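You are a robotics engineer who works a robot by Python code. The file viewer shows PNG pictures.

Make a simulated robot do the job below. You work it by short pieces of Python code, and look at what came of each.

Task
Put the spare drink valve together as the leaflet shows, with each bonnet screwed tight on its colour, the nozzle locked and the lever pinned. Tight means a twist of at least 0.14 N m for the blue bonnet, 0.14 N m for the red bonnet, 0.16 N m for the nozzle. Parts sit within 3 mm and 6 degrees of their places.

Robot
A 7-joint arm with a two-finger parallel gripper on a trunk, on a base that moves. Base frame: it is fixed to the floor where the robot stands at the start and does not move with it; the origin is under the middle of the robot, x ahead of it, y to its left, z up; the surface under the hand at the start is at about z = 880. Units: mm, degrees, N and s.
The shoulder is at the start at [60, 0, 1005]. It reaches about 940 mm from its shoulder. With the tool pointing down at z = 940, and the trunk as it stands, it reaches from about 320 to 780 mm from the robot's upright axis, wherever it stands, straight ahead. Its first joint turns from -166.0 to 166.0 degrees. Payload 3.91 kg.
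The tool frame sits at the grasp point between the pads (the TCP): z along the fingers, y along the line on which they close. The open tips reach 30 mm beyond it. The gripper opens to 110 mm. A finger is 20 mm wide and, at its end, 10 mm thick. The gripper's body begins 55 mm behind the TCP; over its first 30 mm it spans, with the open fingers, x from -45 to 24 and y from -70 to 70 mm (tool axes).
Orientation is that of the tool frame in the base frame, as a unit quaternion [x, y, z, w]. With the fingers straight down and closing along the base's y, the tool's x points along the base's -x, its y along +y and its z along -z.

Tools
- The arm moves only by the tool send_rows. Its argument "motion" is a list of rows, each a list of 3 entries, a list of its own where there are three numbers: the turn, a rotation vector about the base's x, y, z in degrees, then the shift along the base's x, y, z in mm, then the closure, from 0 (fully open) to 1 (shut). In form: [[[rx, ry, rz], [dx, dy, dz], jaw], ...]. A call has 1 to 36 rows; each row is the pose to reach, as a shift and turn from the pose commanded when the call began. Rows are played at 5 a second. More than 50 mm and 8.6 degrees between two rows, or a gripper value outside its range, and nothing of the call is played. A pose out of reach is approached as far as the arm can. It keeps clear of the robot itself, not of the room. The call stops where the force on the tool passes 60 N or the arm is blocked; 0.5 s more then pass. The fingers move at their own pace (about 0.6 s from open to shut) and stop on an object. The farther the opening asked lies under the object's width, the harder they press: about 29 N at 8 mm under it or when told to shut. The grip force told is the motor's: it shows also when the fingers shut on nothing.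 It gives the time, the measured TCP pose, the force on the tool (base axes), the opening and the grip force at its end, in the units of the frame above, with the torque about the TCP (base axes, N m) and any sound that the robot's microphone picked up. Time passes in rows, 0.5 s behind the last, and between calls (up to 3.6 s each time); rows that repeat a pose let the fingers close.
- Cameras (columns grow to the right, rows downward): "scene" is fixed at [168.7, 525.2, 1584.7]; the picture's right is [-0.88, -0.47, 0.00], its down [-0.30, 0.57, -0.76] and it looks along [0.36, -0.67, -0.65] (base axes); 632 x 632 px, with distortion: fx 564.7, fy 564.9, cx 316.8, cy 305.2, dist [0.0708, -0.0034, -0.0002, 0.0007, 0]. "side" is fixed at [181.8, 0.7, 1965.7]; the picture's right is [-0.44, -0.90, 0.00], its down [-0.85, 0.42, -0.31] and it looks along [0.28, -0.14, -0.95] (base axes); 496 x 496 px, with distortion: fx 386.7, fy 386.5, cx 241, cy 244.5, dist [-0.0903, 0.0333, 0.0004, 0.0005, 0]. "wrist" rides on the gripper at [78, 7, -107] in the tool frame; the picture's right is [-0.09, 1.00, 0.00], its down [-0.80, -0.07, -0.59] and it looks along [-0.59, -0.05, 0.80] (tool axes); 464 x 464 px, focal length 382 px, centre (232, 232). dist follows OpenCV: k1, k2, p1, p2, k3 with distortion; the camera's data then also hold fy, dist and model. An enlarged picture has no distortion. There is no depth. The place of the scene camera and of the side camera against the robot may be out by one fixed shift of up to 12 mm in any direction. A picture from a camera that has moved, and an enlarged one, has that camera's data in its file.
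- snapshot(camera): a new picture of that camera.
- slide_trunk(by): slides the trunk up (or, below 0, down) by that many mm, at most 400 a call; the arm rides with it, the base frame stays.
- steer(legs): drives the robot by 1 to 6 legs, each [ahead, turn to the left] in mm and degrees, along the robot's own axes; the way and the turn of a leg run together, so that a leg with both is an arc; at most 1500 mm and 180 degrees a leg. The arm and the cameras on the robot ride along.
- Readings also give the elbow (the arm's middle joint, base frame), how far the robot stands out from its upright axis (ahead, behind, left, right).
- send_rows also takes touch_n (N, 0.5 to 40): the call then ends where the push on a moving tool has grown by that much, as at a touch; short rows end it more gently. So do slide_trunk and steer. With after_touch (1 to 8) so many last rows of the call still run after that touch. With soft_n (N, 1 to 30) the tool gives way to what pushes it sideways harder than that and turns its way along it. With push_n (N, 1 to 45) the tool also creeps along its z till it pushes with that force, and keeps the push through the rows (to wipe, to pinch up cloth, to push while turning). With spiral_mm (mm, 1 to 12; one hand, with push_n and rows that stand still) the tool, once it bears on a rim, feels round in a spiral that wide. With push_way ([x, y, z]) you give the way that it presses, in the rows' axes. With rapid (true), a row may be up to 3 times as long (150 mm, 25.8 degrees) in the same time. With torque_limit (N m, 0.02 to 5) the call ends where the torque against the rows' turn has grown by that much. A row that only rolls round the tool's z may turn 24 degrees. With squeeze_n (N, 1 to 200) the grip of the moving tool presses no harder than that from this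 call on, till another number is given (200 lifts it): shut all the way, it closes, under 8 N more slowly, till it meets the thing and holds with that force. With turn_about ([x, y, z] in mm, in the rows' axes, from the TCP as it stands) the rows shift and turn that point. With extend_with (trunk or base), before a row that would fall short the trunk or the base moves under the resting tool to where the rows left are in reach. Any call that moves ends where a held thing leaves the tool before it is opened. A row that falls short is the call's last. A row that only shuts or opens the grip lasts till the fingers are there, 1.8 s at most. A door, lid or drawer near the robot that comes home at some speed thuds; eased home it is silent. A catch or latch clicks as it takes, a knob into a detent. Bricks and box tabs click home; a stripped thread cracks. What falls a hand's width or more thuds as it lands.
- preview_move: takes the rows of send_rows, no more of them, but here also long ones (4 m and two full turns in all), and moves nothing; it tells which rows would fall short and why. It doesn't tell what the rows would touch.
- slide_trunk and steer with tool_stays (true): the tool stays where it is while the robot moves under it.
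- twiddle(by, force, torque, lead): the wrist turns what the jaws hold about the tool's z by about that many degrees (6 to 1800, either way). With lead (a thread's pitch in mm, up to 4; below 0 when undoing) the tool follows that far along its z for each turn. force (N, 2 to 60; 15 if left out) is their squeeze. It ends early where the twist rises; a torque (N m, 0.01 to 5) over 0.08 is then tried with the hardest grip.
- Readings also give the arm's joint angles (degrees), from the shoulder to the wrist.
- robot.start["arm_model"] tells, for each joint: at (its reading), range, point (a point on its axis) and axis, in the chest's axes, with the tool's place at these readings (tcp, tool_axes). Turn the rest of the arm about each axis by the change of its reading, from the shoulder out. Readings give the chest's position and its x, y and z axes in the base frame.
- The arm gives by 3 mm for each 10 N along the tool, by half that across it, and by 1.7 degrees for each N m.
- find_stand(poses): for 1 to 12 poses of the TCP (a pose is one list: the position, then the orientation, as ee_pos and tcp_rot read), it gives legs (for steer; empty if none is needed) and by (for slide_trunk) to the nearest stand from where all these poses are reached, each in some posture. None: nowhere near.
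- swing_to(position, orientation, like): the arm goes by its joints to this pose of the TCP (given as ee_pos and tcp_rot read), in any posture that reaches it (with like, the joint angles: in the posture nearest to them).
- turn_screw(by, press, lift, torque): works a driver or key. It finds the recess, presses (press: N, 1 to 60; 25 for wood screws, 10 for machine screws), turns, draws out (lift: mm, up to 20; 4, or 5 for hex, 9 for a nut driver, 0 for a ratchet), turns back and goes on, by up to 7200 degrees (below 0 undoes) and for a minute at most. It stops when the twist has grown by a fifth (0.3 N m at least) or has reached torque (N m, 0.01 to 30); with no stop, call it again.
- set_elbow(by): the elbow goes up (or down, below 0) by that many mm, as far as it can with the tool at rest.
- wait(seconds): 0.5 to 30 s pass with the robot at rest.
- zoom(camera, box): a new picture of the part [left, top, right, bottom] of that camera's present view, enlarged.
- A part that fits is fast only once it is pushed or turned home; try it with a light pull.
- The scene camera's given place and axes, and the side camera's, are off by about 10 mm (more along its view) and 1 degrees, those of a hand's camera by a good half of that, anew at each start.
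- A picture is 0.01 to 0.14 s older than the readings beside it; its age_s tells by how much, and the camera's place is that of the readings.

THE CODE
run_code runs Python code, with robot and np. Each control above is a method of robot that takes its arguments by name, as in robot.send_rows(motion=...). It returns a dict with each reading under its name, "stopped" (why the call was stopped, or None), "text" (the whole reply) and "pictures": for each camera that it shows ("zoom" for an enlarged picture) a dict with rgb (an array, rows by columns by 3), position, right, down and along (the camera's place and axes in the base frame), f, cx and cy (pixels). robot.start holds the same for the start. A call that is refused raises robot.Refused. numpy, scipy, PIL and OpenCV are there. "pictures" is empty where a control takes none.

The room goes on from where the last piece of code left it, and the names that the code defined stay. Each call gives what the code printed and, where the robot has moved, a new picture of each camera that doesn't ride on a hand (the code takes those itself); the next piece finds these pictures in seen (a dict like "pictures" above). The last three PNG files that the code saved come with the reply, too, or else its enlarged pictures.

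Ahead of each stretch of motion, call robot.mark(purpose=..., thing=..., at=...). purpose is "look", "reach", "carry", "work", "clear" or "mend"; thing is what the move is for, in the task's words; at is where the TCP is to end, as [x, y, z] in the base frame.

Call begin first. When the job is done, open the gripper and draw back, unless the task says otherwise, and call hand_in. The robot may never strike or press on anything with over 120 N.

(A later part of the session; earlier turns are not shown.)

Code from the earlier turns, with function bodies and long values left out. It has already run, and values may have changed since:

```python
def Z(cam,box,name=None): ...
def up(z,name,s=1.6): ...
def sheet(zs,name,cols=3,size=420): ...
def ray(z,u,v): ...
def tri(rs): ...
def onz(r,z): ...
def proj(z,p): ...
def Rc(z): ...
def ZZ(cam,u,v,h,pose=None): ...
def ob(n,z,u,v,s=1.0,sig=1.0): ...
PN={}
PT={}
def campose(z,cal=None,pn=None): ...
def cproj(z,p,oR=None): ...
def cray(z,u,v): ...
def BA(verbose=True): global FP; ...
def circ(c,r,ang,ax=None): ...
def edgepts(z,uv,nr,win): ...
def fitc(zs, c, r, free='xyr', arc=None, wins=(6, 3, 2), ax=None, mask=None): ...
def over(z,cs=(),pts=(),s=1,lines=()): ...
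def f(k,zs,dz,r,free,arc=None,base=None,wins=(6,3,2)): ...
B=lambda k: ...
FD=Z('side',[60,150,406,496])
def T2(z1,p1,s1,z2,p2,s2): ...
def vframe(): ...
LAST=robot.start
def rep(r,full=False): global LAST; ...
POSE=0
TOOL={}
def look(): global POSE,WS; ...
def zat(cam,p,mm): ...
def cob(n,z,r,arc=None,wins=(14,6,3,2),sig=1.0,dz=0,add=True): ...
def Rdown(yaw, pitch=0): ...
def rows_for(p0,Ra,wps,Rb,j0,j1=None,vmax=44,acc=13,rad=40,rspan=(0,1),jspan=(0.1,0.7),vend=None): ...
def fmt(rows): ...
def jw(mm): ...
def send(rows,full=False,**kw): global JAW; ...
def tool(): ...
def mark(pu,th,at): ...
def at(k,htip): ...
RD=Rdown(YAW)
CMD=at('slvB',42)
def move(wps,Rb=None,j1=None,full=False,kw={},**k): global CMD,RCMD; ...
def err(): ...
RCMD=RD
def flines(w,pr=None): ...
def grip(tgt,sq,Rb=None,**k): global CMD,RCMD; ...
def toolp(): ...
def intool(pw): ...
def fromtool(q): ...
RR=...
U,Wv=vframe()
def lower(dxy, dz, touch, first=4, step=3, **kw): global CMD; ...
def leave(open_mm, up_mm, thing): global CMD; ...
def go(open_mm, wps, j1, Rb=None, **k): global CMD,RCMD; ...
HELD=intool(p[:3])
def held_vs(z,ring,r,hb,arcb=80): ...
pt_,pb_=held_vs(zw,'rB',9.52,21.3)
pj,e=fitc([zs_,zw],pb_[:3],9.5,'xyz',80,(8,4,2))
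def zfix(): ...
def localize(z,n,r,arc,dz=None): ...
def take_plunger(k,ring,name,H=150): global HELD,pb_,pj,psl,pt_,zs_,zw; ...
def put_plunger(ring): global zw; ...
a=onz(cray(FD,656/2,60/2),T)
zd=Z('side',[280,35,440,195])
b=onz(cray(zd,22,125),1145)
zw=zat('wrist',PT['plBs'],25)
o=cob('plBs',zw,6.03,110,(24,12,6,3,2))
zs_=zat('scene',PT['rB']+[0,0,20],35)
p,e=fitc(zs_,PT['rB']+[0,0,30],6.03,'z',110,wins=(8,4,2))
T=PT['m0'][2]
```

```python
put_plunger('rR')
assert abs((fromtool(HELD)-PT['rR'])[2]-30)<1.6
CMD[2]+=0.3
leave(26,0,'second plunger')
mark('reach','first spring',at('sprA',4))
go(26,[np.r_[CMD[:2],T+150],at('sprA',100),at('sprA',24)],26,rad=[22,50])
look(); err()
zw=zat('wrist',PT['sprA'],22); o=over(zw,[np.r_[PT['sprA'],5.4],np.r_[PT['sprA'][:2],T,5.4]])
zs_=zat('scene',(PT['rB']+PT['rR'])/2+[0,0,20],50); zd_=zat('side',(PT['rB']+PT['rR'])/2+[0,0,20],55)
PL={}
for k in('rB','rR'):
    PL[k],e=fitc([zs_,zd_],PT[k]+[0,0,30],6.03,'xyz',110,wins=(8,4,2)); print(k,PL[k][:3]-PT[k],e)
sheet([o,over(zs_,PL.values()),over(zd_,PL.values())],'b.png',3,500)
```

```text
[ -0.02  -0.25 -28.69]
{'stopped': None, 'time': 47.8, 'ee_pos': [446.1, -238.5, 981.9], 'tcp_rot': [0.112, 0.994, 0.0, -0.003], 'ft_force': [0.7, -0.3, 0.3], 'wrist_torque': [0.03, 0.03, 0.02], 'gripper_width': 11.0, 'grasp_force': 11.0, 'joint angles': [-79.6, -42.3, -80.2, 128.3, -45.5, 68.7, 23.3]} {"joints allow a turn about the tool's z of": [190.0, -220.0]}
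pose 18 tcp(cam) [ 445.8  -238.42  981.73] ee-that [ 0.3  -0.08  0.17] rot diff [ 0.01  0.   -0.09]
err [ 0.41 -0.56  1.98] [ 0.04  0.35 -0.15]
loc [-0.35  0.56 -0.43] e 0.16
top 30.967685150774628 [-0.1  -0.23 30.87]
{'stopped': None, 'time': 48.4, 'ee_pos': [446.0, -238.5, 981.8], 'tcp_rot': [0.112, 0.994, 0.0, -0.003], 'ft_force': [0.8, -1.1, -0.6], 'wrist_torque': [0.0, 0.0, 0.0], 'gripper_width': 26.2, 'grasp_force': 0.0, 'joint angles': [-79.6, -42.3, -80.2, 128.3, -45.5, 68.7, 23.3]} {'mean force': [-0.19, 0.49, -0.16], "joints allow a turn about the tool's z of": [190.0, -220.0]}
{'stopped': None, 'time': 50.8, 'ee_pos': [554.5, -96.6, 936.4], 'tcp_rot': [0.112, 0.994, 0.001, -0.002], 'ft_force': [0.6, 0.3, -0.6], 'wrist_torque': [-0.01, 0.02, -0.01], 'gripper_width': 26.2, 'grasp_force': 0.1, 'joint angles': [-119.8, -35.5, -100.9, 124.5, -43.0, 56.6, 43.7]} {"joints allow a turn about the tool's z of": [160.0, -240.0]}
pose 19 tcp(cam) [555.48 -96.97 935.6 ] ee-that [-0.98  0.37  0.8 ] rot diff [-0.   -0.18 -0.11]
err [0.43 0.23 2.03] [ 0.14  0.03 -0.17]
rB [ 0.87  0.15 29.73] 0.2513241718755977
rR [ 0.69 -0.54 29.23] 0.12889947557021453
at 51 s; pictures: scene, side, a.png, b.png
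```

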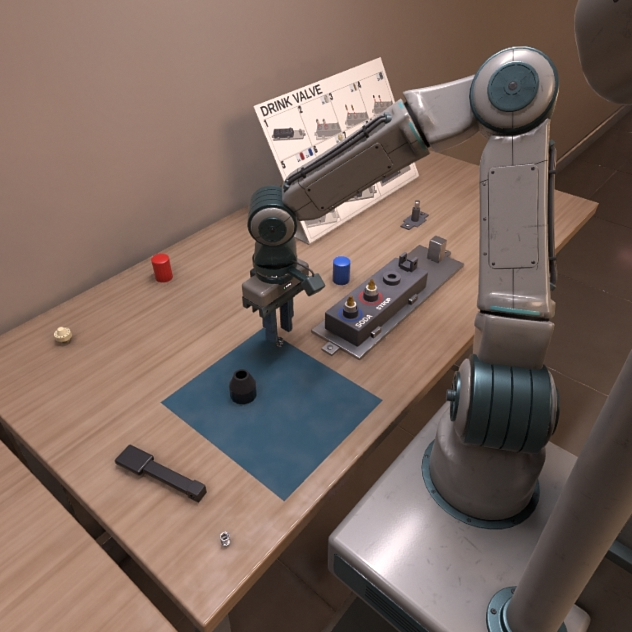

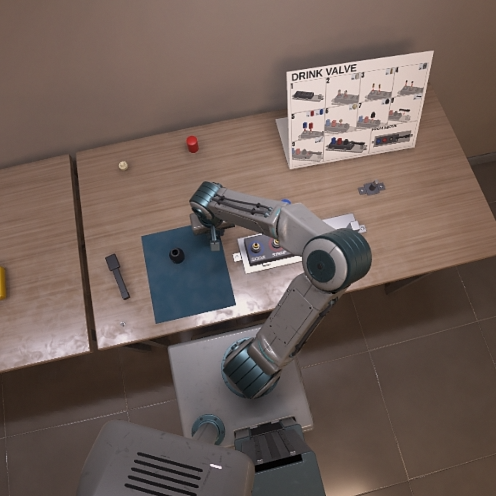

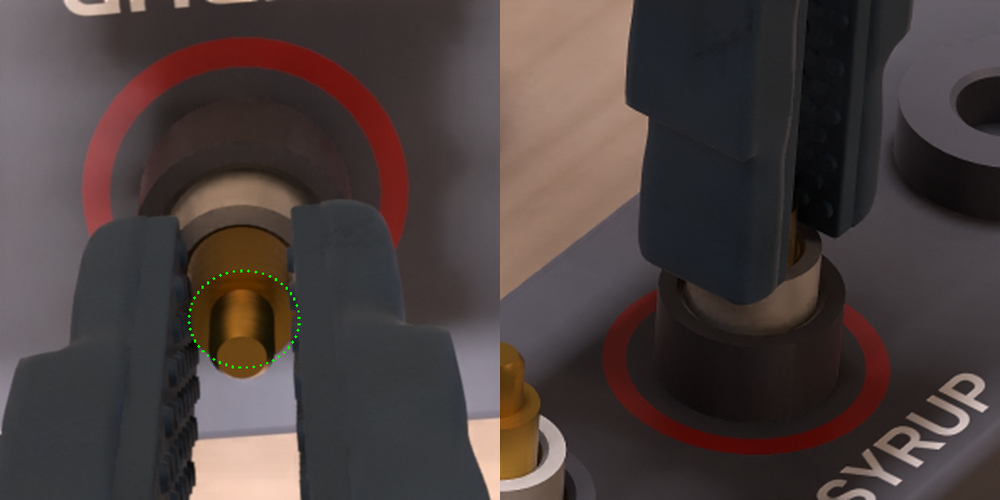

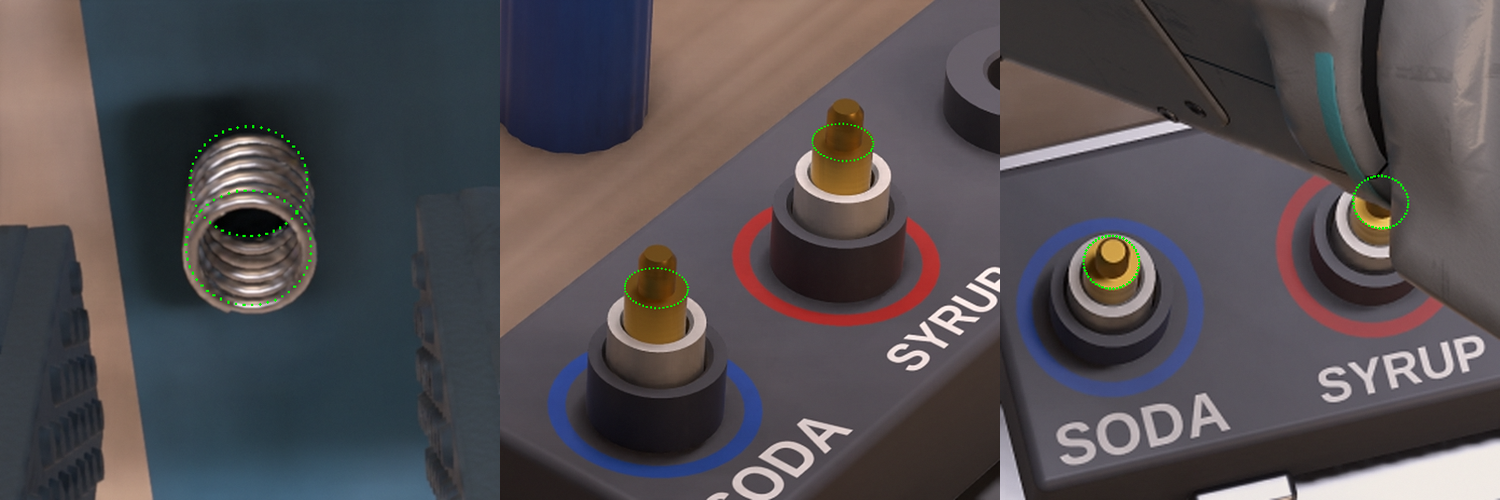

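```python
def rebase(g=0.6):
    global CMD
    p,R,ee=TOOL[POSE]; m=0.7*toolp()[0]+0.3*ee; CMD=CMD+g*(m-CMD)
ob('sprA',zw,250.5,253,500/464,2)
sd_=BA(False); T=PT['m0'][2]; print(PN[POSE],PT['sprA'],T,toolp()[0],CMD)
rebase(0.8)
PL['rR'],e=fitc(zs_,PT['rR']+[0,0,29.8],6.03,'xy',110,wins=(8,4,2)); print(PL['rR'][:3]-PT['rR'])
def take_spring(k,ring,name,H=150,rad=[60,20]):
    global HELD,zw,zs_,pt_,pb_,pj,psl
    want=np.r_[PT[k][:2],T+34]
    grip(CMD+want-toolp()[0],8)
    look(); err(); PN[POSE]=np.r_[want-tool()[0],0,0,0]
    zw=zat('wrist',PT[k],25); p,e=fitc(zw,np.r_[PT[k][:2],T+13.4],5.85,'xy',-80,wins=(10,6,3,2)); HELD=intool(p[:3]); print(HELD,e); o0=over(zw,[p])
    up(o0,'a.png',1)
    assert 8.5<LAST['gripper_width']<13
    tgt=PL[ring][:3]+[0,0,8+5+13.4]-RD@HELD
    mark('carry',name,tgt-[0,0,13])
    move([np.r_[CMD[:2],T+H],np.r_[tgt[:2],T+H],tgt],rad=rad)
    look(); err()
    zw=zat('wrist',PT[ring]+[0,0,25],34); localize(zw,ring,RR,85)
    pt_,e=fitc(zw,fromtool(HELD),5.85,'xy',-80,wins=(4,2)); pb_,e=fitc(zw,fromtool(HELD+[0,0,12.8]),5.85,'xy',80,wins=(5,3,2)); print('in tool',intool(pt_[:3]),intool(pb_[:3]))
    psl,e=fitc(zw,np.r_[PL[ring][:2],PT[ring][2]+29.8],6.03,'xy',80,wins=(5,3,2)); print('plunger off',psl[:3]-PT[ring],PL[ring][:3]-PT[ring])
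    zs_=zat('scene',PT[ring]+[0,0,35],28); print(psl[:3]-pb_[:3],psl[:3]-pt_[:3])
    sheet([o0,over(zw,[pt_,pb_,psl]),over(zs_,[pb_,psl])],'a.png',3,500)
take_spring('sprA','rR','first spring')
```

```text
[-0.18 -0.02 -0.08 -0.    0.   -0.  ] [555.14 -97.19 893.4 ] 879.5841677080773 [555.29 -96.99 935.52] [555.05 -97.19 933.57]
[ 0.43  0.17 29.8 ]
{'stopped': None, 'time': 53.3, 'ee_pos': [555.9, -97.9, 913.1], 'tcp_rot': [0.112, 0.994, 0.002, -0.001], 'ft_force': [-0.7, 0.4, 0.3], 'wrist_torque': [0.01, -0.01, -0.03], 'gripper_width': 11.6, 'grasp_force': 10.6, 'joint angles': [-122.4, -36.9, -104.6, 125.8, -45.8, 53.8, 45.7]} {"joints allow a turn about the tool's z of": [150.0, -240.0]}
pose 20 tcp(cam) [554.79 -97.34 912.53] ee-that [ 1.11 -0.56  0.57] rot diff [-0.12  0.   -0.07]
err [-0.1  -0.2  -0.87] [ 0.12  0.09 -0.12]
[-0.41  0.07 20.6 ] 0.29156684983994163
{'stopped': None, 'time': 55.7, 'ee_pos': [445.6, -239.6, 1002.7], 'tcp_rot': [0.112, 0.994, 0.002, -0.002], 'ft_force': [-0.6, -1.0, 1.0], 'wrist_torque': [0.0, 0.04, 0.0], 'gripper_width': 11.6, 'grasp_force': 10.4, 'joint angles': [-77.7, -41.4, -77.1, 126.3, -42.8, 71.1, 21.4]} {"joints allow a turn about the tool's z of": [270.0, -220.0]}
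pose 21 tcp(cam) [ 445.34 -238.15 1003.95] ee-that [ 0.26 -1.45 -1.25] rot diff [-0.03 -0.16 -0.14]
err [-0.21 -0.73 -0.3 ] [ 0.22  0.05 -0.2 ]
loc [-0.02 -0.18 -0.16] e 0.01
in tool [-0.37 -0.08 20.6 ] [-0.5  -0.03 33.4 ]
plunger off [ 0.55 -0.48 29.8 ] [ 0.43  0.17 29.8 ]
[  0.33   0.24 -13.13] [  0.45   0.32 -25.93]
at 56 s; pictures: scene, side, a.png
```

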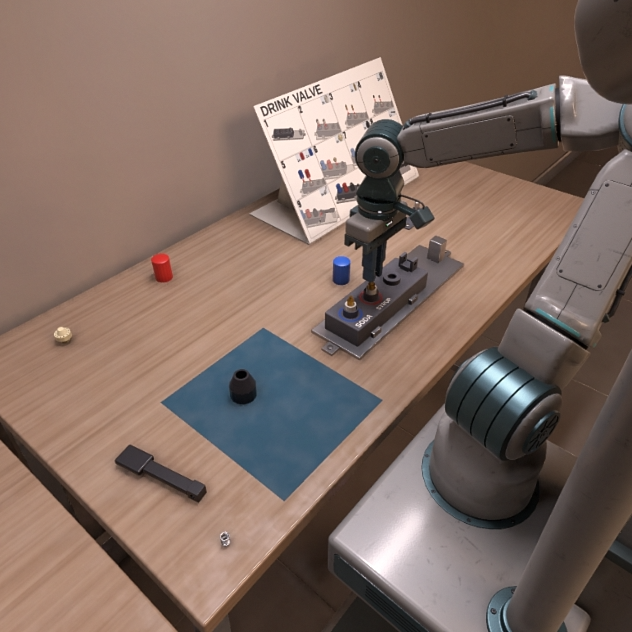

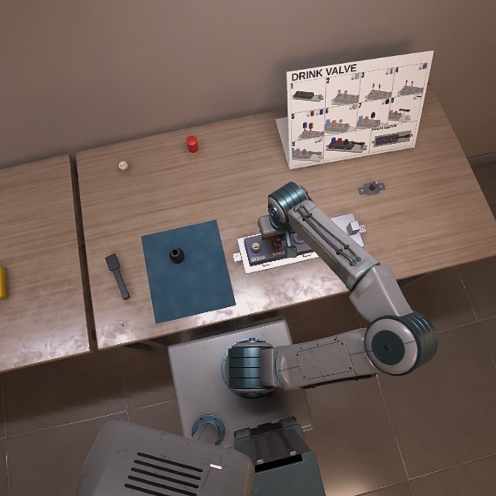

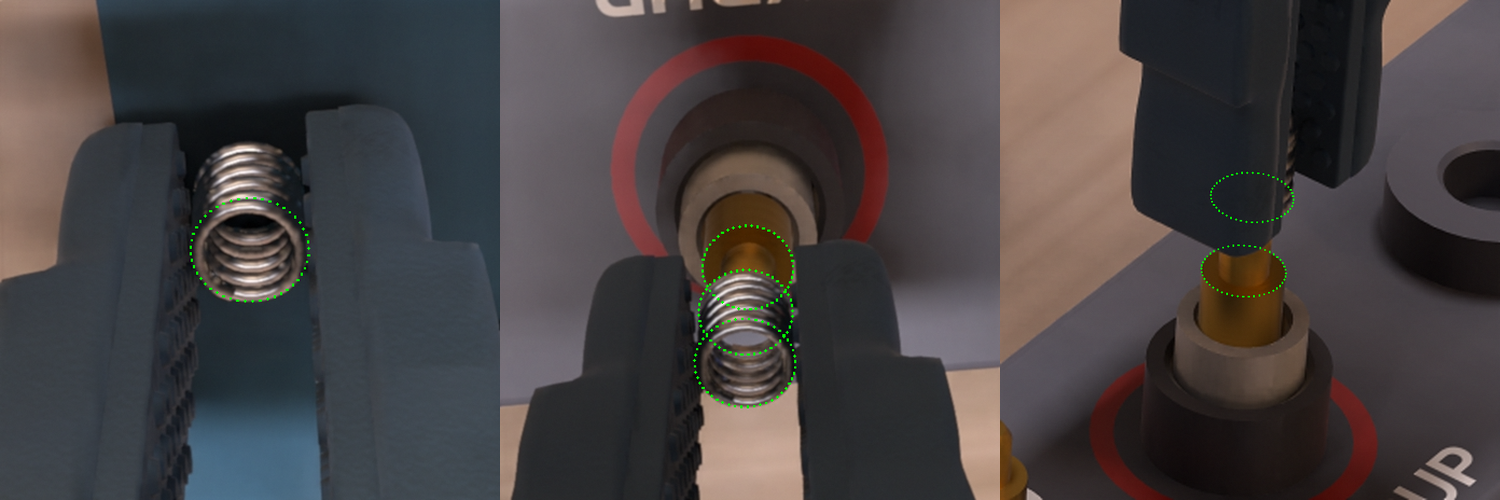

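```python
def put_spring(ring):
    global zw
    d=psl[:3]-pb_[:3]; d[:2]=psl[:2]-0.5*(pb_[:2]+pt_[:2]); print(d); assert np.linalg.norm(d[:2])<2.5
    lower(d[:2],-d[2]-0.6+0.6,3,first=3,step=3.5)
    look(); err()
    zw=zat('wrist',PT[ring]+[0,0,20],32); localize(zw,ring,RR,85); p,e=fitc(zw,fromtool(HELD),5.85,'xy',-80,wins=(4,2)); print('top',p[:3]-PT[ring],fromtool(HELD)-PT[ring])
    sheet([over(zw,[p]),zat('scene',PT[ring]+[0,0,25],30)],'a.png',2,500)
put_spring('rR')
```

```text
[  0.39   0.28 -13.13]
{'stopped': None, 'time': 57.4, 'ee_pos': [445.7, -238.3, 990.1], 'tcp_rot': [0.112, 0.994, 0.002, -0.002], 'ft_force': [-0.1, -0.4, -0.2], 'wrist_torque': [-0.03, -0.03, -0.02], 'gripper_width': 11.6, 'grasp_force': 10.4, 'joint angles': [-78.5, -41.4, -79.0, 127.5, -43.8, 69.3, 21.9]} {"joints allow a turn about the tool's z of": [190.0, -220.0]}
pose 22 tcp(cam) [ 445.08 -238.28  990.74] ee-that [ 0.62 -0.02 -0.64] rot diff [ 0.02 -0.16 -0.08]
err [-0.86 -1.14 -0.38] [ 0.27  0.04 -0.14]
loc [0.41 0.02 0.04] e 0.03
top [ 0.25 -0.67 42.73] [ 0.35 -0.58 42.73]
at 57 s; pictures: scene, side, a.png
```

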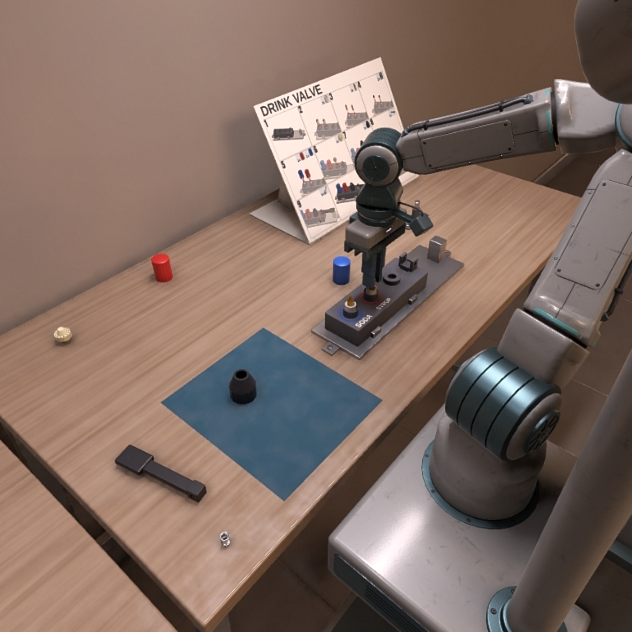

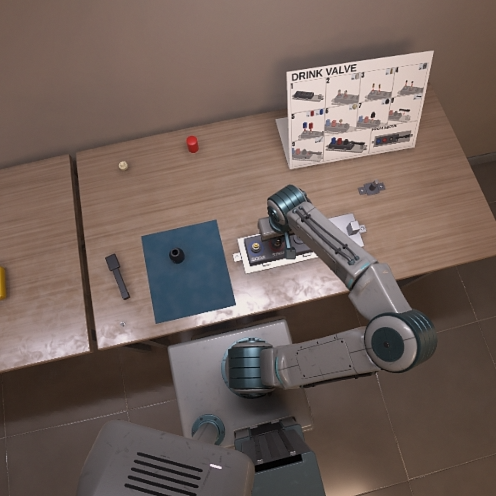

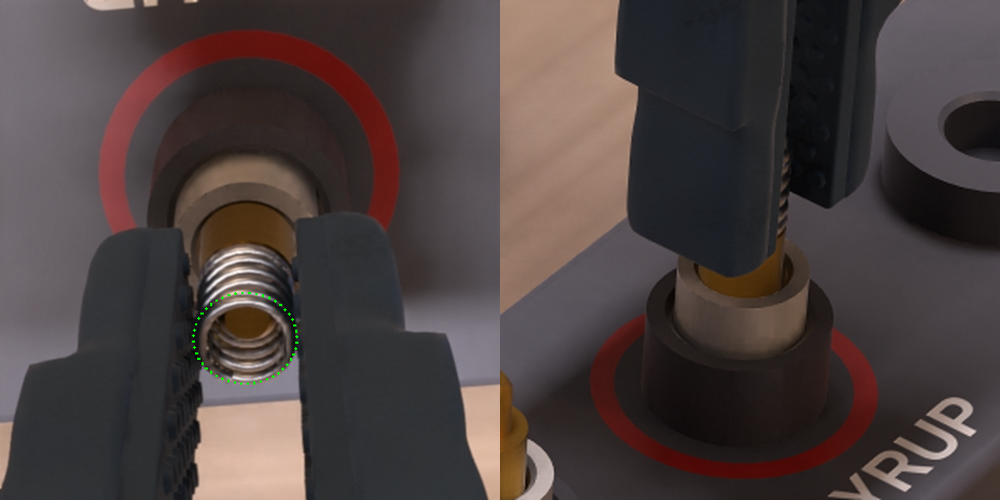

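```python
leave(26,0,'first spring')
mark('reach','second spring',at('sprB',4))
go(26,[np.r_[CMD[:2],T+158],at('sprB',90),at('sprB',24)],26,rad=[22,50])
look(); err()
zw=zat('wrist',PT['sprB'],22); p,e=fitc(zw,np.r_[PT['sprB'][:2],T+13.4],5.85,'xy',-80,wins=(14,8,4,2)); print(p[:3]-PT['sprB']); o=over(zw,[p]); pS=p
zs_=zat('scene',(PT['rB']+PT['rR'])/2+[0,0,20],50); zd_=zat('side',(PT['rB']+PT['rR'])/2+[0,0,20],55)
sheet([o,zs_,zd_],'b.png',3,500)
```

```text
{'stopped': None, 'time': 58.0, 'ee_pos': [445.7, -238.4, 990.0], 'tcp_rot': [0.112, 0.994, 0.002, -0.002], 'ft_force': [-0.3, 0.2, -0.1], 'wrist_torque': [-0.03, 0.0, -0.02], 'gripper_width': 25.7, 'grasp_force': 0.1, 'joint angles': [-78.5, -41.4, -79.1, 127.4, -43.8, 69.3, 21.9]} {'mean force': [-0.01, 0.02, -0.09], "joints allow a turn about the tool's z of": [190.0, -220.0]}
{'stopped': None, 'time': 61.8, 'ee_pos': [435.5, 242.8, 933.4], 'tcp_rot': [0.112, 0.994, 0.002, -0.002], 'ft_force': [-0.9, 0.0, 0.1], 'wrist_torque': [0.0, 0.06, 0.01], 'gripper_width': 25.7, 'grasp_force': 0.1, 'joint angles': [-98.4, 14.5, -44.0, 126.8, 14.9, 43.7, 44.4]} {"joints allow a turn about the tool's z of": [90.0, -230.0]}
pose 23 tcp(cam) [435.46 242.57 932.46] ee-that [0.04 0.23 0.94] rot diff [-0.09 -0.14 -0.04]
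err [ 0.46  0.55 -1.13] [ 0.16  0.06 -0.1 ]
[-1.05  1.07 -0.4 ]
at 62 s; pictures: scene, side, b.png
```

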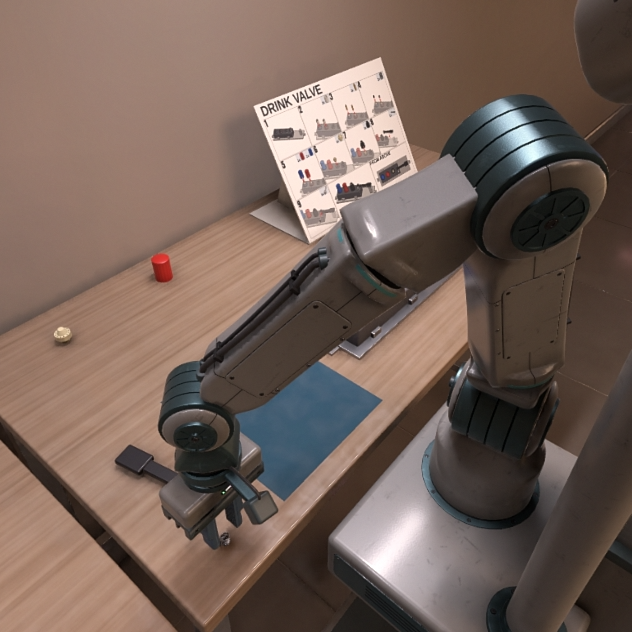

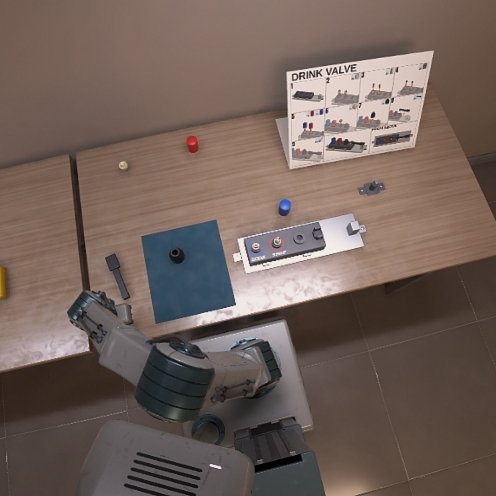

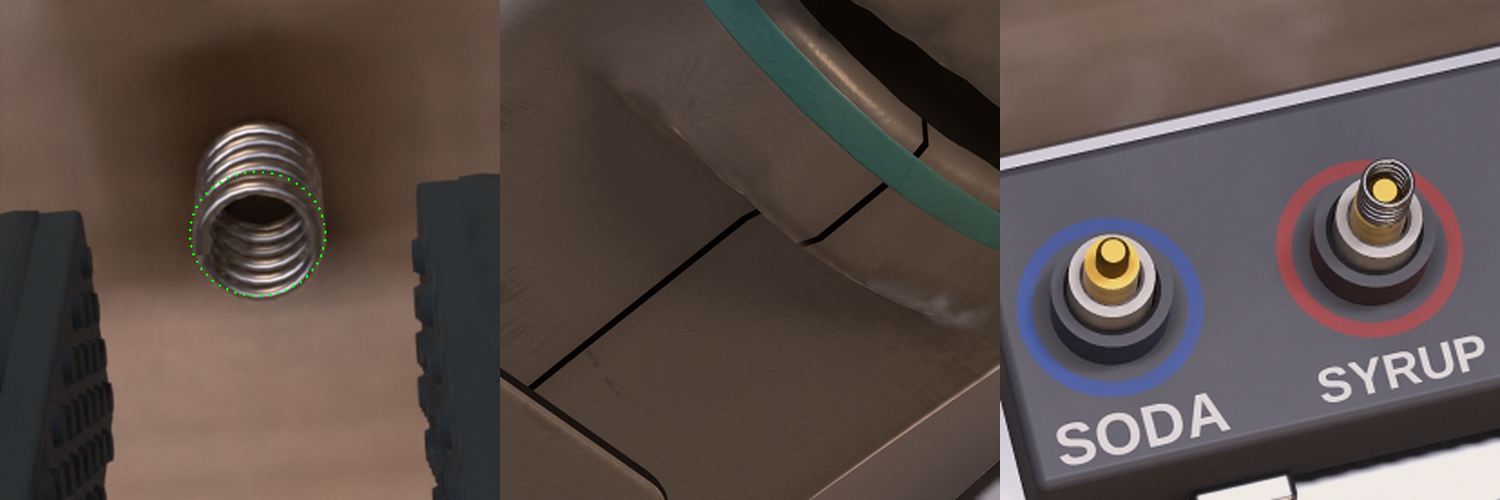

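```python
ob('sprB',zw,260,240,500/464,2)
sd_=BA(False); T=PT['m0'][2]; print(PN[POSE],PT['sprB'],T,toolp()[0],CMD)
rebase(0.6)
take_spring('sprB','rB','second spring')
```

```text
[ 0.32 -0.55  0.22 -0.01 -0.01 -0.  ] [434.76 242.48 893.18] 879.3689925788722 [435.8  242.   932.69] [435.   242.02 933.58]
{'stopped': None, 'time': 64.2, 'ee_pos': [434.1, 242.3, 915.6], 'tcp_rot': [0.112, 0.994, 0.002, -0.002], 'ft_force': [0.0, 0.4, 1.2], 'wrist_torque': [-0.04, -0.01, 0.03], 'gripper_width': 11.8, 'grasp_force': 11.4, 'joint angles': [-96.7, 16.8, -42.2, 128.0, 17.5, 40.8, 42.3]} {"joints allow a turn about the tool's z of": [90.0, -230.0]}
pose 24 tcp(cam) [434.62 242.85 914.56] ee-that [-0.52 -0.55  1.04] rot diff [-0.14 -0.13 -0.07]
err [0.23 0.21 0.7 ] [ 0.11  0.07 -0.12]
[ 0.21 -0.01 20.6 ] 0.3369812387777494
{'stopped': None, 'time': 67.8, 'ee_pos': [459.8, -179.6, 1004.5], 'tcp_rot': [0.112, 0.994, 0.002, -0.002], 'ft_force': [0.4, 0.0, 0.5], 'wrist_torque': [-0.01, -0.02, 0.04], 'gripper_width': 11.7, 'grasp_force': 11.0, 'joint angles': [-81.8, -38.0, -73.7, 129.6, -39.3, 68.5, 28.9]} {"joints allow a turn about the tool's z of": [180.0, -230.0]}
pose 25 tcp(cam) [ 459.48 -180.65 1004.81] ee-that [ 0.32  1.05 -0.31] rot diff [-0.08 -0.11 -0.07]
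err [-0.31 -1.61  0.61] [ 0.18  0.09 -0.13]
loc [-1.14  0.97 -0.16] e 0.01
in tool [ 0.04  0.2  20.6 ] [-0.04  0.02 33.4 ]
plunger off [ 0.89  0.11 29.8 ] [ 0.91  0.1  29.85]
[  1.24   0.57 -14.1 ] [  1.25   0.42 -26.9 ]
at 68 s; pictures: scene, side, a.png
```

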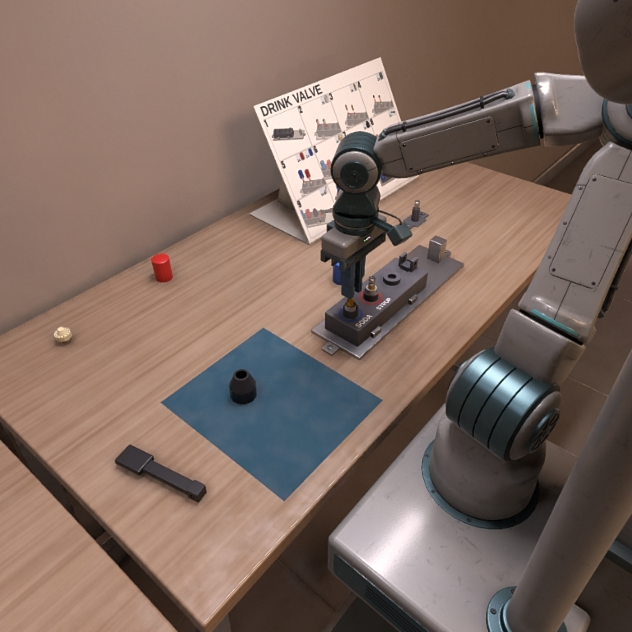

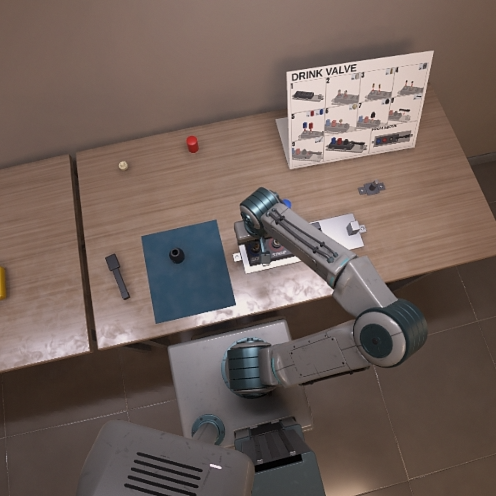

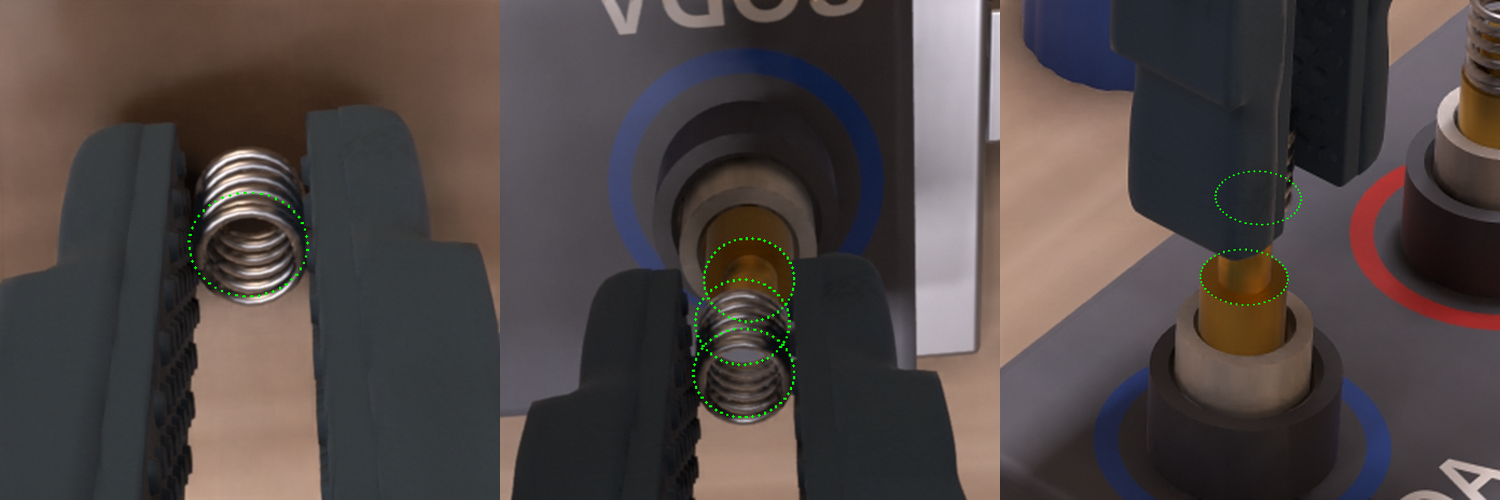

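```python
HELD=HELD+[-0.9,0,0]
pt_,e=fitc(zw,fromtool(HELD),5.85,'xy',-80,wins=(3,2)); pb_,e=fitc(zw,fromtool(HELD+[0,0,12.8]),5.85,'xy',80,wins=(3,2)); print('in tool',intool(pt_[:3]),intool(pb_[:3]))
up(over(zw,[pt_,pb_,psl],s=1.5),'b.png',1)
print(psl[:3]-pt_[:3])
assert abs(intool(pt_[:3])[0]+0.7)<0.45
put_spring('rB')
```

```text
in tool [-0.77  0.03 20.6 ] [-1.02  0.07 33.4 ]
[  0.5    0.76 -26.9 ]
[  0.38   0.75 -14.1 ]
{'stopped': "stopped in row 7: the force on the tool changed by as much as was asked; the commanded pose now lies on the row's line, as far along as the tool got", 'time': 69.9, 'ee_pos': [459.7, -178.2, 991.0], 'tcp_rot': [0.112, 0.994, 0.002, -0.002], 'ft_force': [-1.0, -0.1, 0.5], 'wrist_torque': [-0.03, 0.0, -0.02], 'gripper_width': 11.7, 'grasp_force': 11.2, 'joint angles': [-83.0, -37.6, -75.9, 130.8, -40.2, 66.2, 29.5]} {"joints allow a turn about the tool's z of": [180.0, -230.0], 'stopped in row 7': "the force on the tool changed by as much as was asked; the commanded pose now lies on the row's line, as far along as the tool got"}
time: 69.9
ee_pos: [459.7, -178.2, 991.0]
tcp_rot: [0.112, 0.994, 0.002, -0.002]
ft_force: [-1.0, -0.1, 0.5]
wrist_torque: [-0.03, 0.0, -0.02]
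gripper_width: 11.7
grasp_force: 11.2
joint angles: [-83.0, -37.6, -75.9, 130.8, -40.2, 66.2, 29.5]
elbow: [132.4, -250.8, 1313.8]
joints allow a turn about the tool's z of: [180.0, -230.0]
trunk travel left (down, up): [-450.0, 160.0]
robot x, y, heading: [116.3, -13.9, -12.8]
stands out: [424.0, 258.0, 258.0, 308.0]
chest position: [119.5, -13.1, 1006.0]
chest axes: [[0.9746, -0.224, 0.0], [0.224, 0.9746, 0.0], [0.0, 0.0, 1.0]]
stopped in row 7: the force on the tool changed by as much as was asked; the commanded pose now lies on the row's line, as far along as the tool got
pose 26 tcp(cam) [ 459.29 -178.45  991.9 ] ee-that [ 0.41  0.25 -0.9 ] rot diff [-0.13 -0.17 -0.08]
err [-0.89 -0.17  1.81] [ 0.13  0.03 -0.14]
loc [ 0.05  0.18 -0.69] e 0.14
top [ 1.28  0.81 43.26] [ 1.32  0.7  43.26]
at 70 s; pictures: scene, side, b.png, a.png
```

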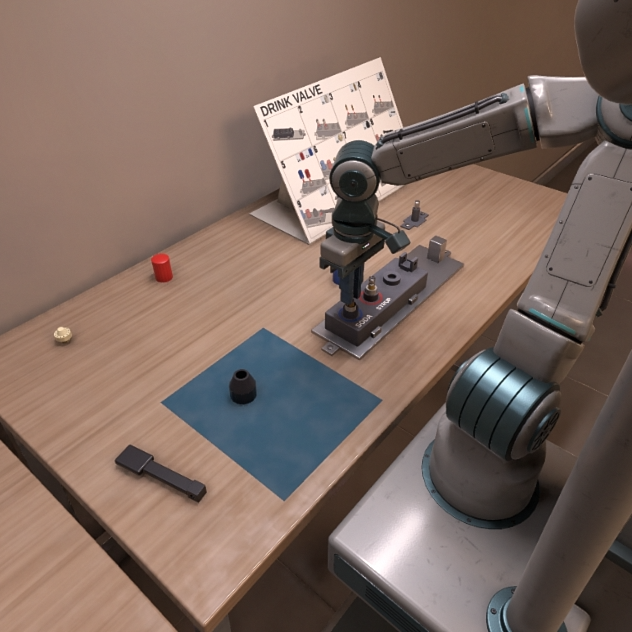

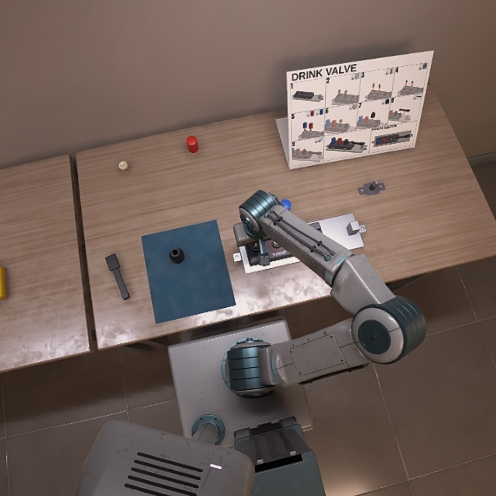

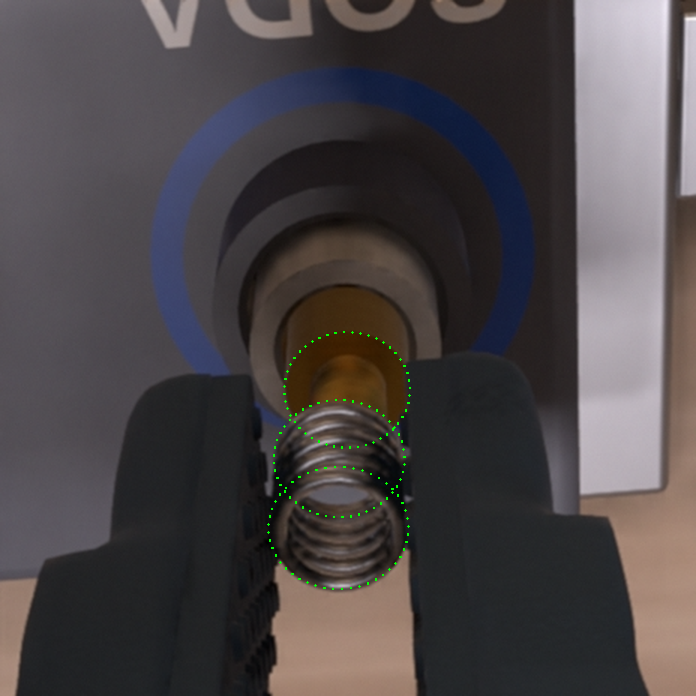

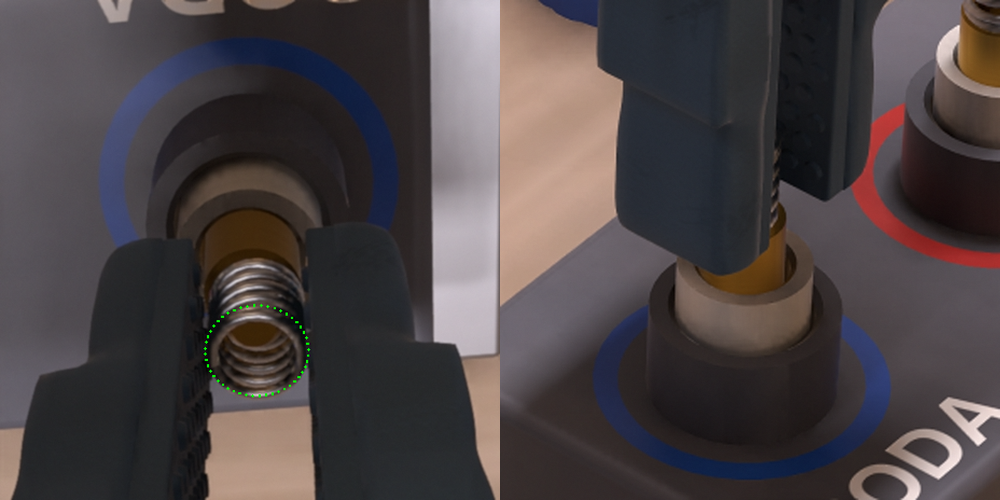

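```python
rebase(0.7)
leave(26,0,'second spring')
for k in('blue','red'):
    p,e=fitc(B(k),PT[k]-[0,0,.4],16.9,'xyzr',-100); print(k,p,p[2]-T,PT[k])
mark('reach','blue bonnet',at('blue',25))
go(26,[np.r_[CMD[:2],T+158],at('blue',120),at('blue',56)],50,rad=[22,40],jspan=(0.2,0.8))
look(); err()
zw=zat('wrist',PT['blue']-[0,0,10],36); o=cob('blue',zw,16.9,None,(14,8,4,2),sig=2,dz=-0.4)
zs_=zat('scene',(PT['rB']+PT['rR'])/2+[0,0,20],50); zd_=zat('side',(PT['rB']+PT['rR'])/2+[0,0,20],55)
sheet([o,zs_,zd_],'b.png',3,500)
```

```text
{'stopped': None, 'time': 70.5, 'ee_pos': [459.8, -178.2, 991.0], 'tcp_rot': [0.112, 0.994, 0.002, -0.002], 'ft_force': [0.3, 0.7, -0.3], 'wrist_torque': [-0.01, 0.01, -0.01], 'gripper_width': 25.6, 'grasp_force': 0.0, 'joint angles': [-83.1, -37.6, -75.9, 130.8, -40.2, 66.2, 29.5]} {'mean force': [-0.47, 0.33, -0.04], "joints allow a turn about the tool's z of": [180.0, -230.0]}
blue [ 540.84 -316.1   925.84   16.93] 46.47183246164752 [ 540.95 -316.24  926.08]
red [ 860.66 -158.15  926.05   16.92] 46.682979997750635 [ 860.67 -158.38  926.11]
{'stopped': None, 'time': 72.8, 'ee_pos': [541.3, -315.3, 966.2], 'tcp_rot': [0.112, 0.994, 0.002, -0.003], 'ft_force': [0.9, 0.6, 0.3], 'wrist_torque': [0.0, -0.02, -0.01], 'gripper_width': 49.7, 'grasp_force': 0.1, 'joint angles': [-100.1, -47.8, -98.9, 107.1, -50.1, 72.4, 17.1]} {"joints allow a turn about the tool's z of": [180.0, -200.0]}
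pose 27 tcp(cam) [ 541.29 -317.49  966.15] ee-that [0.01 2.19 0.05] rot diff [-0.21 -0.14 -0.17]
err [ 0.34 -1.25  0.78] [ 0.06  0.18 -0.22]
blue shift [-0.27 -1.29] e 0.27
at 73 s; pictures: scene, side, b.png
```

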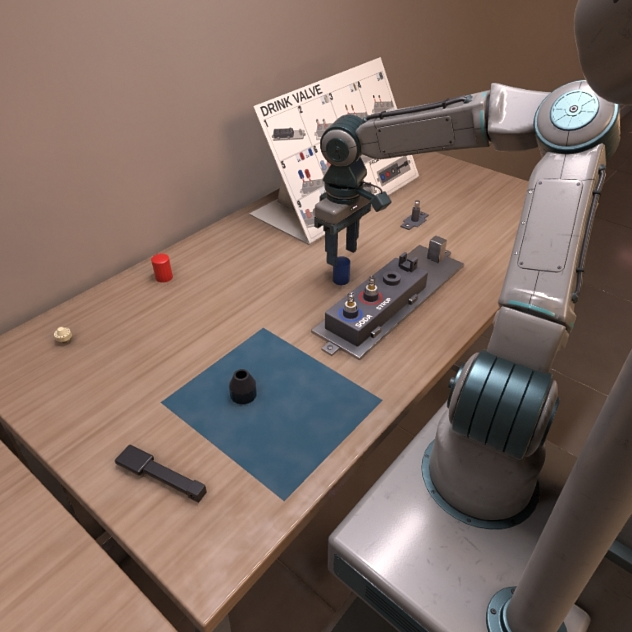

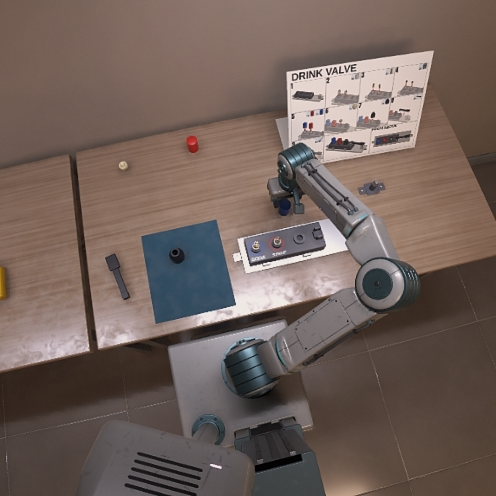

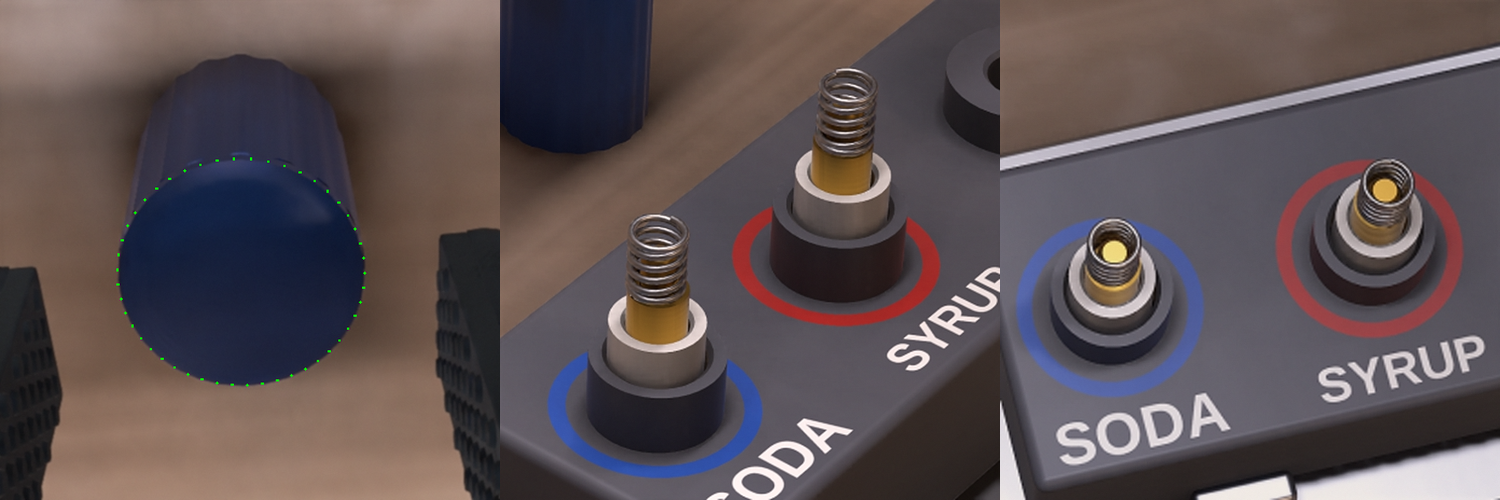

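```python
def take_bonnet(k,ring,name,H=168,rad=[45,12],Rb=None):
    global HELD,zw,zs_,pt_,pb_,pj,T
    BA(False); T=PT['m0'][2]; print(PN[POSE],PT[k],T,toolp()[0],CMD); rebase(0.6)
    want=np.r_[PT[k][:2],T+55]
    grip(CMD+want-toolp()[0],20)
    look(); err(); PN[POSE]=np.r_[want-tool()[0],0,0,0]
    zw=zat('wrist',PT[k]-[0,0,10],36); p,e=fitc(zw,np.r_[PT[k][:2],T+46.5],16.93,'xy',wins=(12,6,3,2)); HELD=intool(p[:3]); print(HELD,e); o0=over(zw,[p])
    up(o0,'a.png',1)
    assert 29<LAST['gripper_width']<36
    Rb=RCMD if Rb is None else Rb
    tgt=PT[ring]+[0,0,20+46.5]-Rb@HELD
    mark('carry',name,tgt-[0,0,12])
    move([np.r_[CMD[:2],T+H],np.r_[tgt[:2],T+H],tgt],Rb,rad=rad,vmax=36,acc=9,rspan=(0.1,0.8))
    look(); err()
    zw=zat('wrist',PT[ring]+[0,0,30],46); localize(zw,ring,RR,75)
    pt_,e=fitc(zw,fromtool(HELD),16.93,'xy',wins=(4,2)); pb_,e=fitc(zw,fromtool(HELD+[0,0,46.5]),17,'xy',70,wins=(5,3,2)); print('in tool',intool(pt_[:3]),intool(pb_[:3]))
    zs_=zat('scene',PT[ring]+[0,0,30],48); pj,e=fitc([zs_,zw],pb_[:3],17,'xyz',75,(6,4,2)); print(PT[ring]-pt_[:3],PT[ring]-pb_[:3],PT[ring]-pj[:3])
    sheet([o0,over(zw,[pt_,pb_,np.r_[PT[ring],RR]]),over(zs_,[pj,pt_])],'a.png',3,500)
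take_bonnet('blue','rB','blue bonnet')
```

```text
[ 0.16  0.8  -0.03  0.01 -0.    0.01] [ 540.9  -316.52  926.03] 879.3352409744962 [ 541.46 -316.65  966.12] [ 540.95 -316.24  965.37]
{'stopped': None, 'time': 75.7, 'ee_pos': [540.4, -315.6, 933.5], 'tcp_rot': [0.112, 0.994, 0.002, -0.003], 'ft_force': [-0.6, 0.0, 0.6], 'wrist_torque': [-0.04, 0.06, 0.03], 'gripper_width': 32.7, 'grasp_force': 17.8, 'joint angles': [-101.3, -49.6, -101.9, 109.2, -52.9, 69.0, 18.8]} {"joints allow a turn about the tool's z of": [180.0, -200.0]}
pose 28 tcp(cam) [ 541.03 -315.4   934.28] ee-that [-0.63 -0.2  -0.78] rot diff [-0.04 -0.06  0.04]
err [0.37 0.71 0.23] [ 0.23  0.25 -0.02]
[ 0.25 -0.09  8.5 ] 0.2735435670251015
{'stopped': None, 'time': 78.6, 'ee_pos': [459.7, -180.4, 1002.8], 'tcp_rot': [0.112, 0.994, 0.002, -0.002], 'ft_force': [-0.2, -0.1, 0.1], 'wrist_torque': [-0.03, -0.02, 0.01], 'gripper_width': 32.7, 'grasp_force': 17.8, 'joint angles': [-81.4, -36.6, -74.5, 129.7, -38.5, 67.2, 27.7]} {"joints allow a turn about the tool's z of": [180.0, -230.0]}
pose 29 tcp(cam) [ 458.65 -179.72 1002.64] ee-that [ 1.05 -0.68  0.16] rot diff [-0.01 -0.24  0.  ]
err [-0.26 -0.55  0.3 ] [ 0.24 -0.04 -0.06]
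loc [ 0.09 -0.5   0.08] e 0.02
in tool [ 0.15 -0.1   8.5 ] [-0.7   0.08 55.  ]
[  0.07   1.04 -66.88] [ -0.82   0.86 -20.38] [ -1.1    0.97 -19.59]
at 79 s; pictures: scene, side, a.png
```

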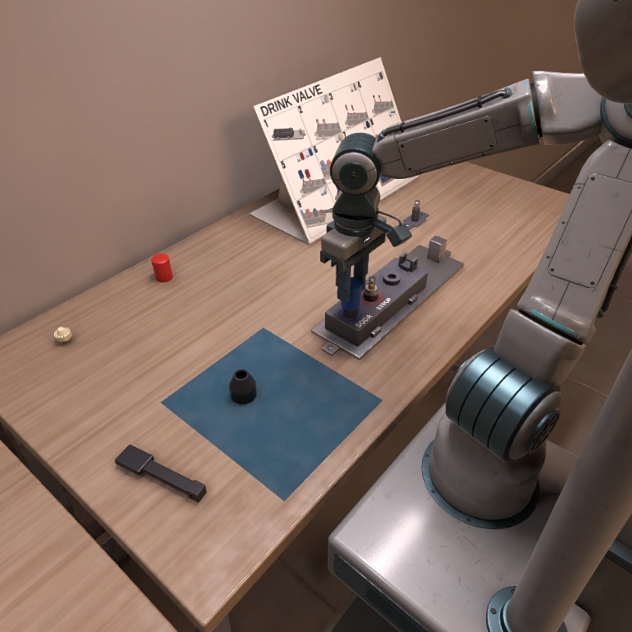

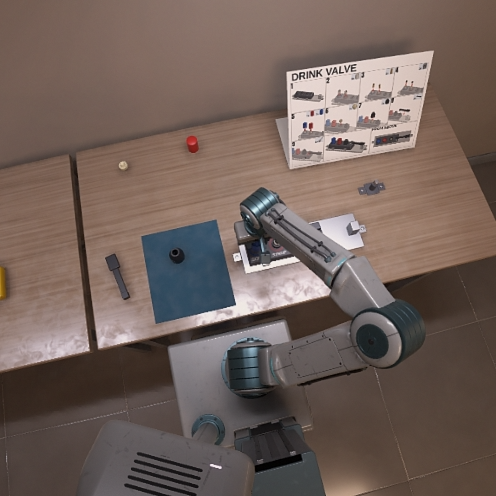

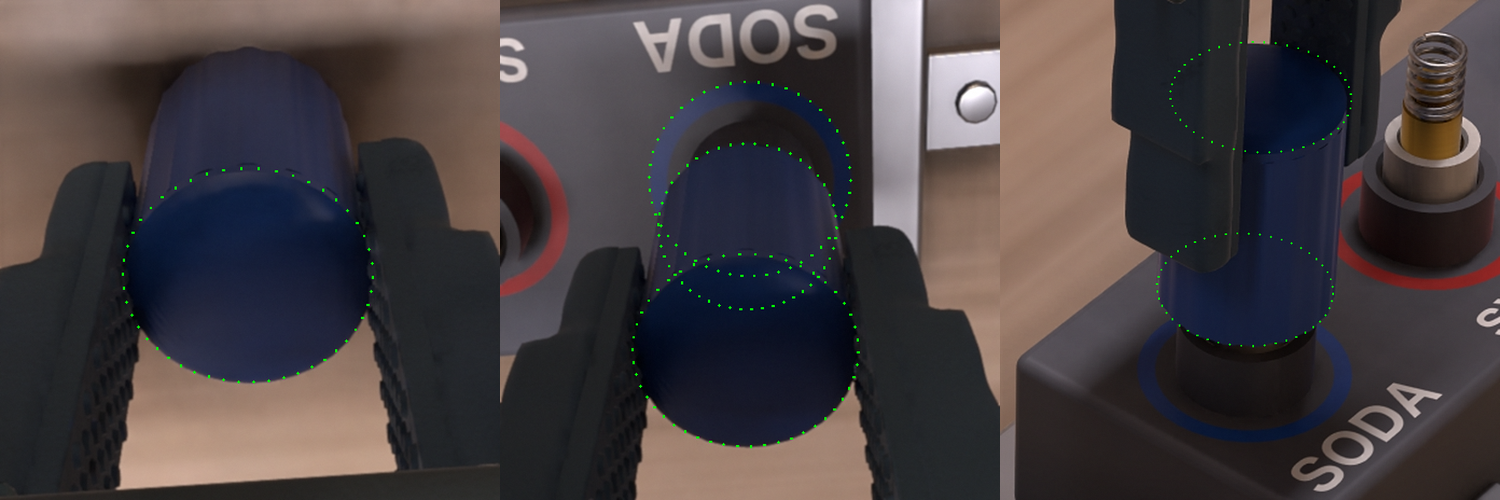

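```python
def touch_bonnet(ring):
    global zw,zs_,CMD
    d=PT[ring]-(0.55*pt_[:3]+0.45*pb_[:3]); assert np.linalg.norm(d[:2])<2.5
    lower(d[:2],19.5,4,first=4,step=2)
    look(); p,R,ee=TOOL[POSE]; CMD[2]=0.6*p[2]+0.4*ee[2]-0.3; err()
    zw=zat('wrist',PT[ring]+[0,0,25],46); localize(zw,ring,RR,75)
    p,e=fitc(zw,fromtool(HELD),16.93,'xy',wins=(4,2)); print('top',p[:3]-PT[ring],intool(p[:3]))
    zs_=zat('scene',PT[ring]+[0,0,25],45); pb,e=fitc(zs_,PT[ring]+[0,0,p[2]-PT[ring][2]-46.5],16.8,'z',75); print('bottom gap',pb[2]-PT[ring][2])
    sheet([over(zw,[p]),over(zs_,[pb])],'a.png',2,600)
touch_bonnet('rB')
```

```text
{'stopped': "stopped in row 9: the force on the tool changed by as much as was asked; the commanded pose now lies on the row's line, as far along as the tool got", 'time': 80.9, 'ee_pos': [458.6, -178.9, 989.3], 'tcp_rot': [0.112, 0.994, 0.001, -0.002], 'ft_force': [-0.4, 0.8, 0.1], 'wrist_torque': [0.0, -0.01, 0.03], 'gripper_width': 32.7, 'grasp_force': 17.7, 'joint angles': [-82.3, -36.3, -76.5, 131.2, -39.4, 64.8, 28.2]} {"joints allow a turn about the tool's z of": [180.0, -230.0], 'stopped in row 9': "the force on the tool changed by as much as was asked; the commanded pose now lies on the row's line, as far along as the tool got"}
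time: 80.9
ee_pos: [458.6, -178.9, 989.3]
tcp_rot: [0.112, 0.994, 0.001, -0.002]
ft_force: [-0.4, 0.8, 0.1]
wrist_torque: [0.0, -0.01, 0.03]
gripper_width: 32.7
grasp_force: 17.7
joint angles: [-82.3, -36.3, -76.5, 131.2, -39.4, 64.8, 28.2]
elbow: [133.3, -241.2, 1317.2]
joints allow a turn about the tool's z of: [180.0, -230.0]
trunk travel left (down, up): [-450.0, 160.0]
robot x, y, heading: [116.3, -13.9, -12.8]
stands out: [423.0, 258.0, 258.0, 301.0]
chest position: [119.5, -13.1, 1006.2]
chest axes: [[0.9746, -0.224, 0.0], [0.224, 0.9746, 0.0], [0.0, 0.0, 1.0]]
stopped in row 9: the force on the tool changed by as much as was asked; the commanded pose now lies on the row's line, as far along as the tool got
pose 30 tcp(cam) [ 458.44 -179.39  988.72] ee-that [0.16 0.49 0.58] rot diff [-0.09 -0.24  0.  ]
err [-0.14 -1.17  0.07] [ 0.05 -0.03 -0.05]
loc [-0.47  0.45  0.27] e 0.02
top [-1.09  0.2  53.15] [ 0.39 -0.16  8.5 ]
bottom gap 5.927924606353713
at 81 s; pictures: scene, side, a.png
```

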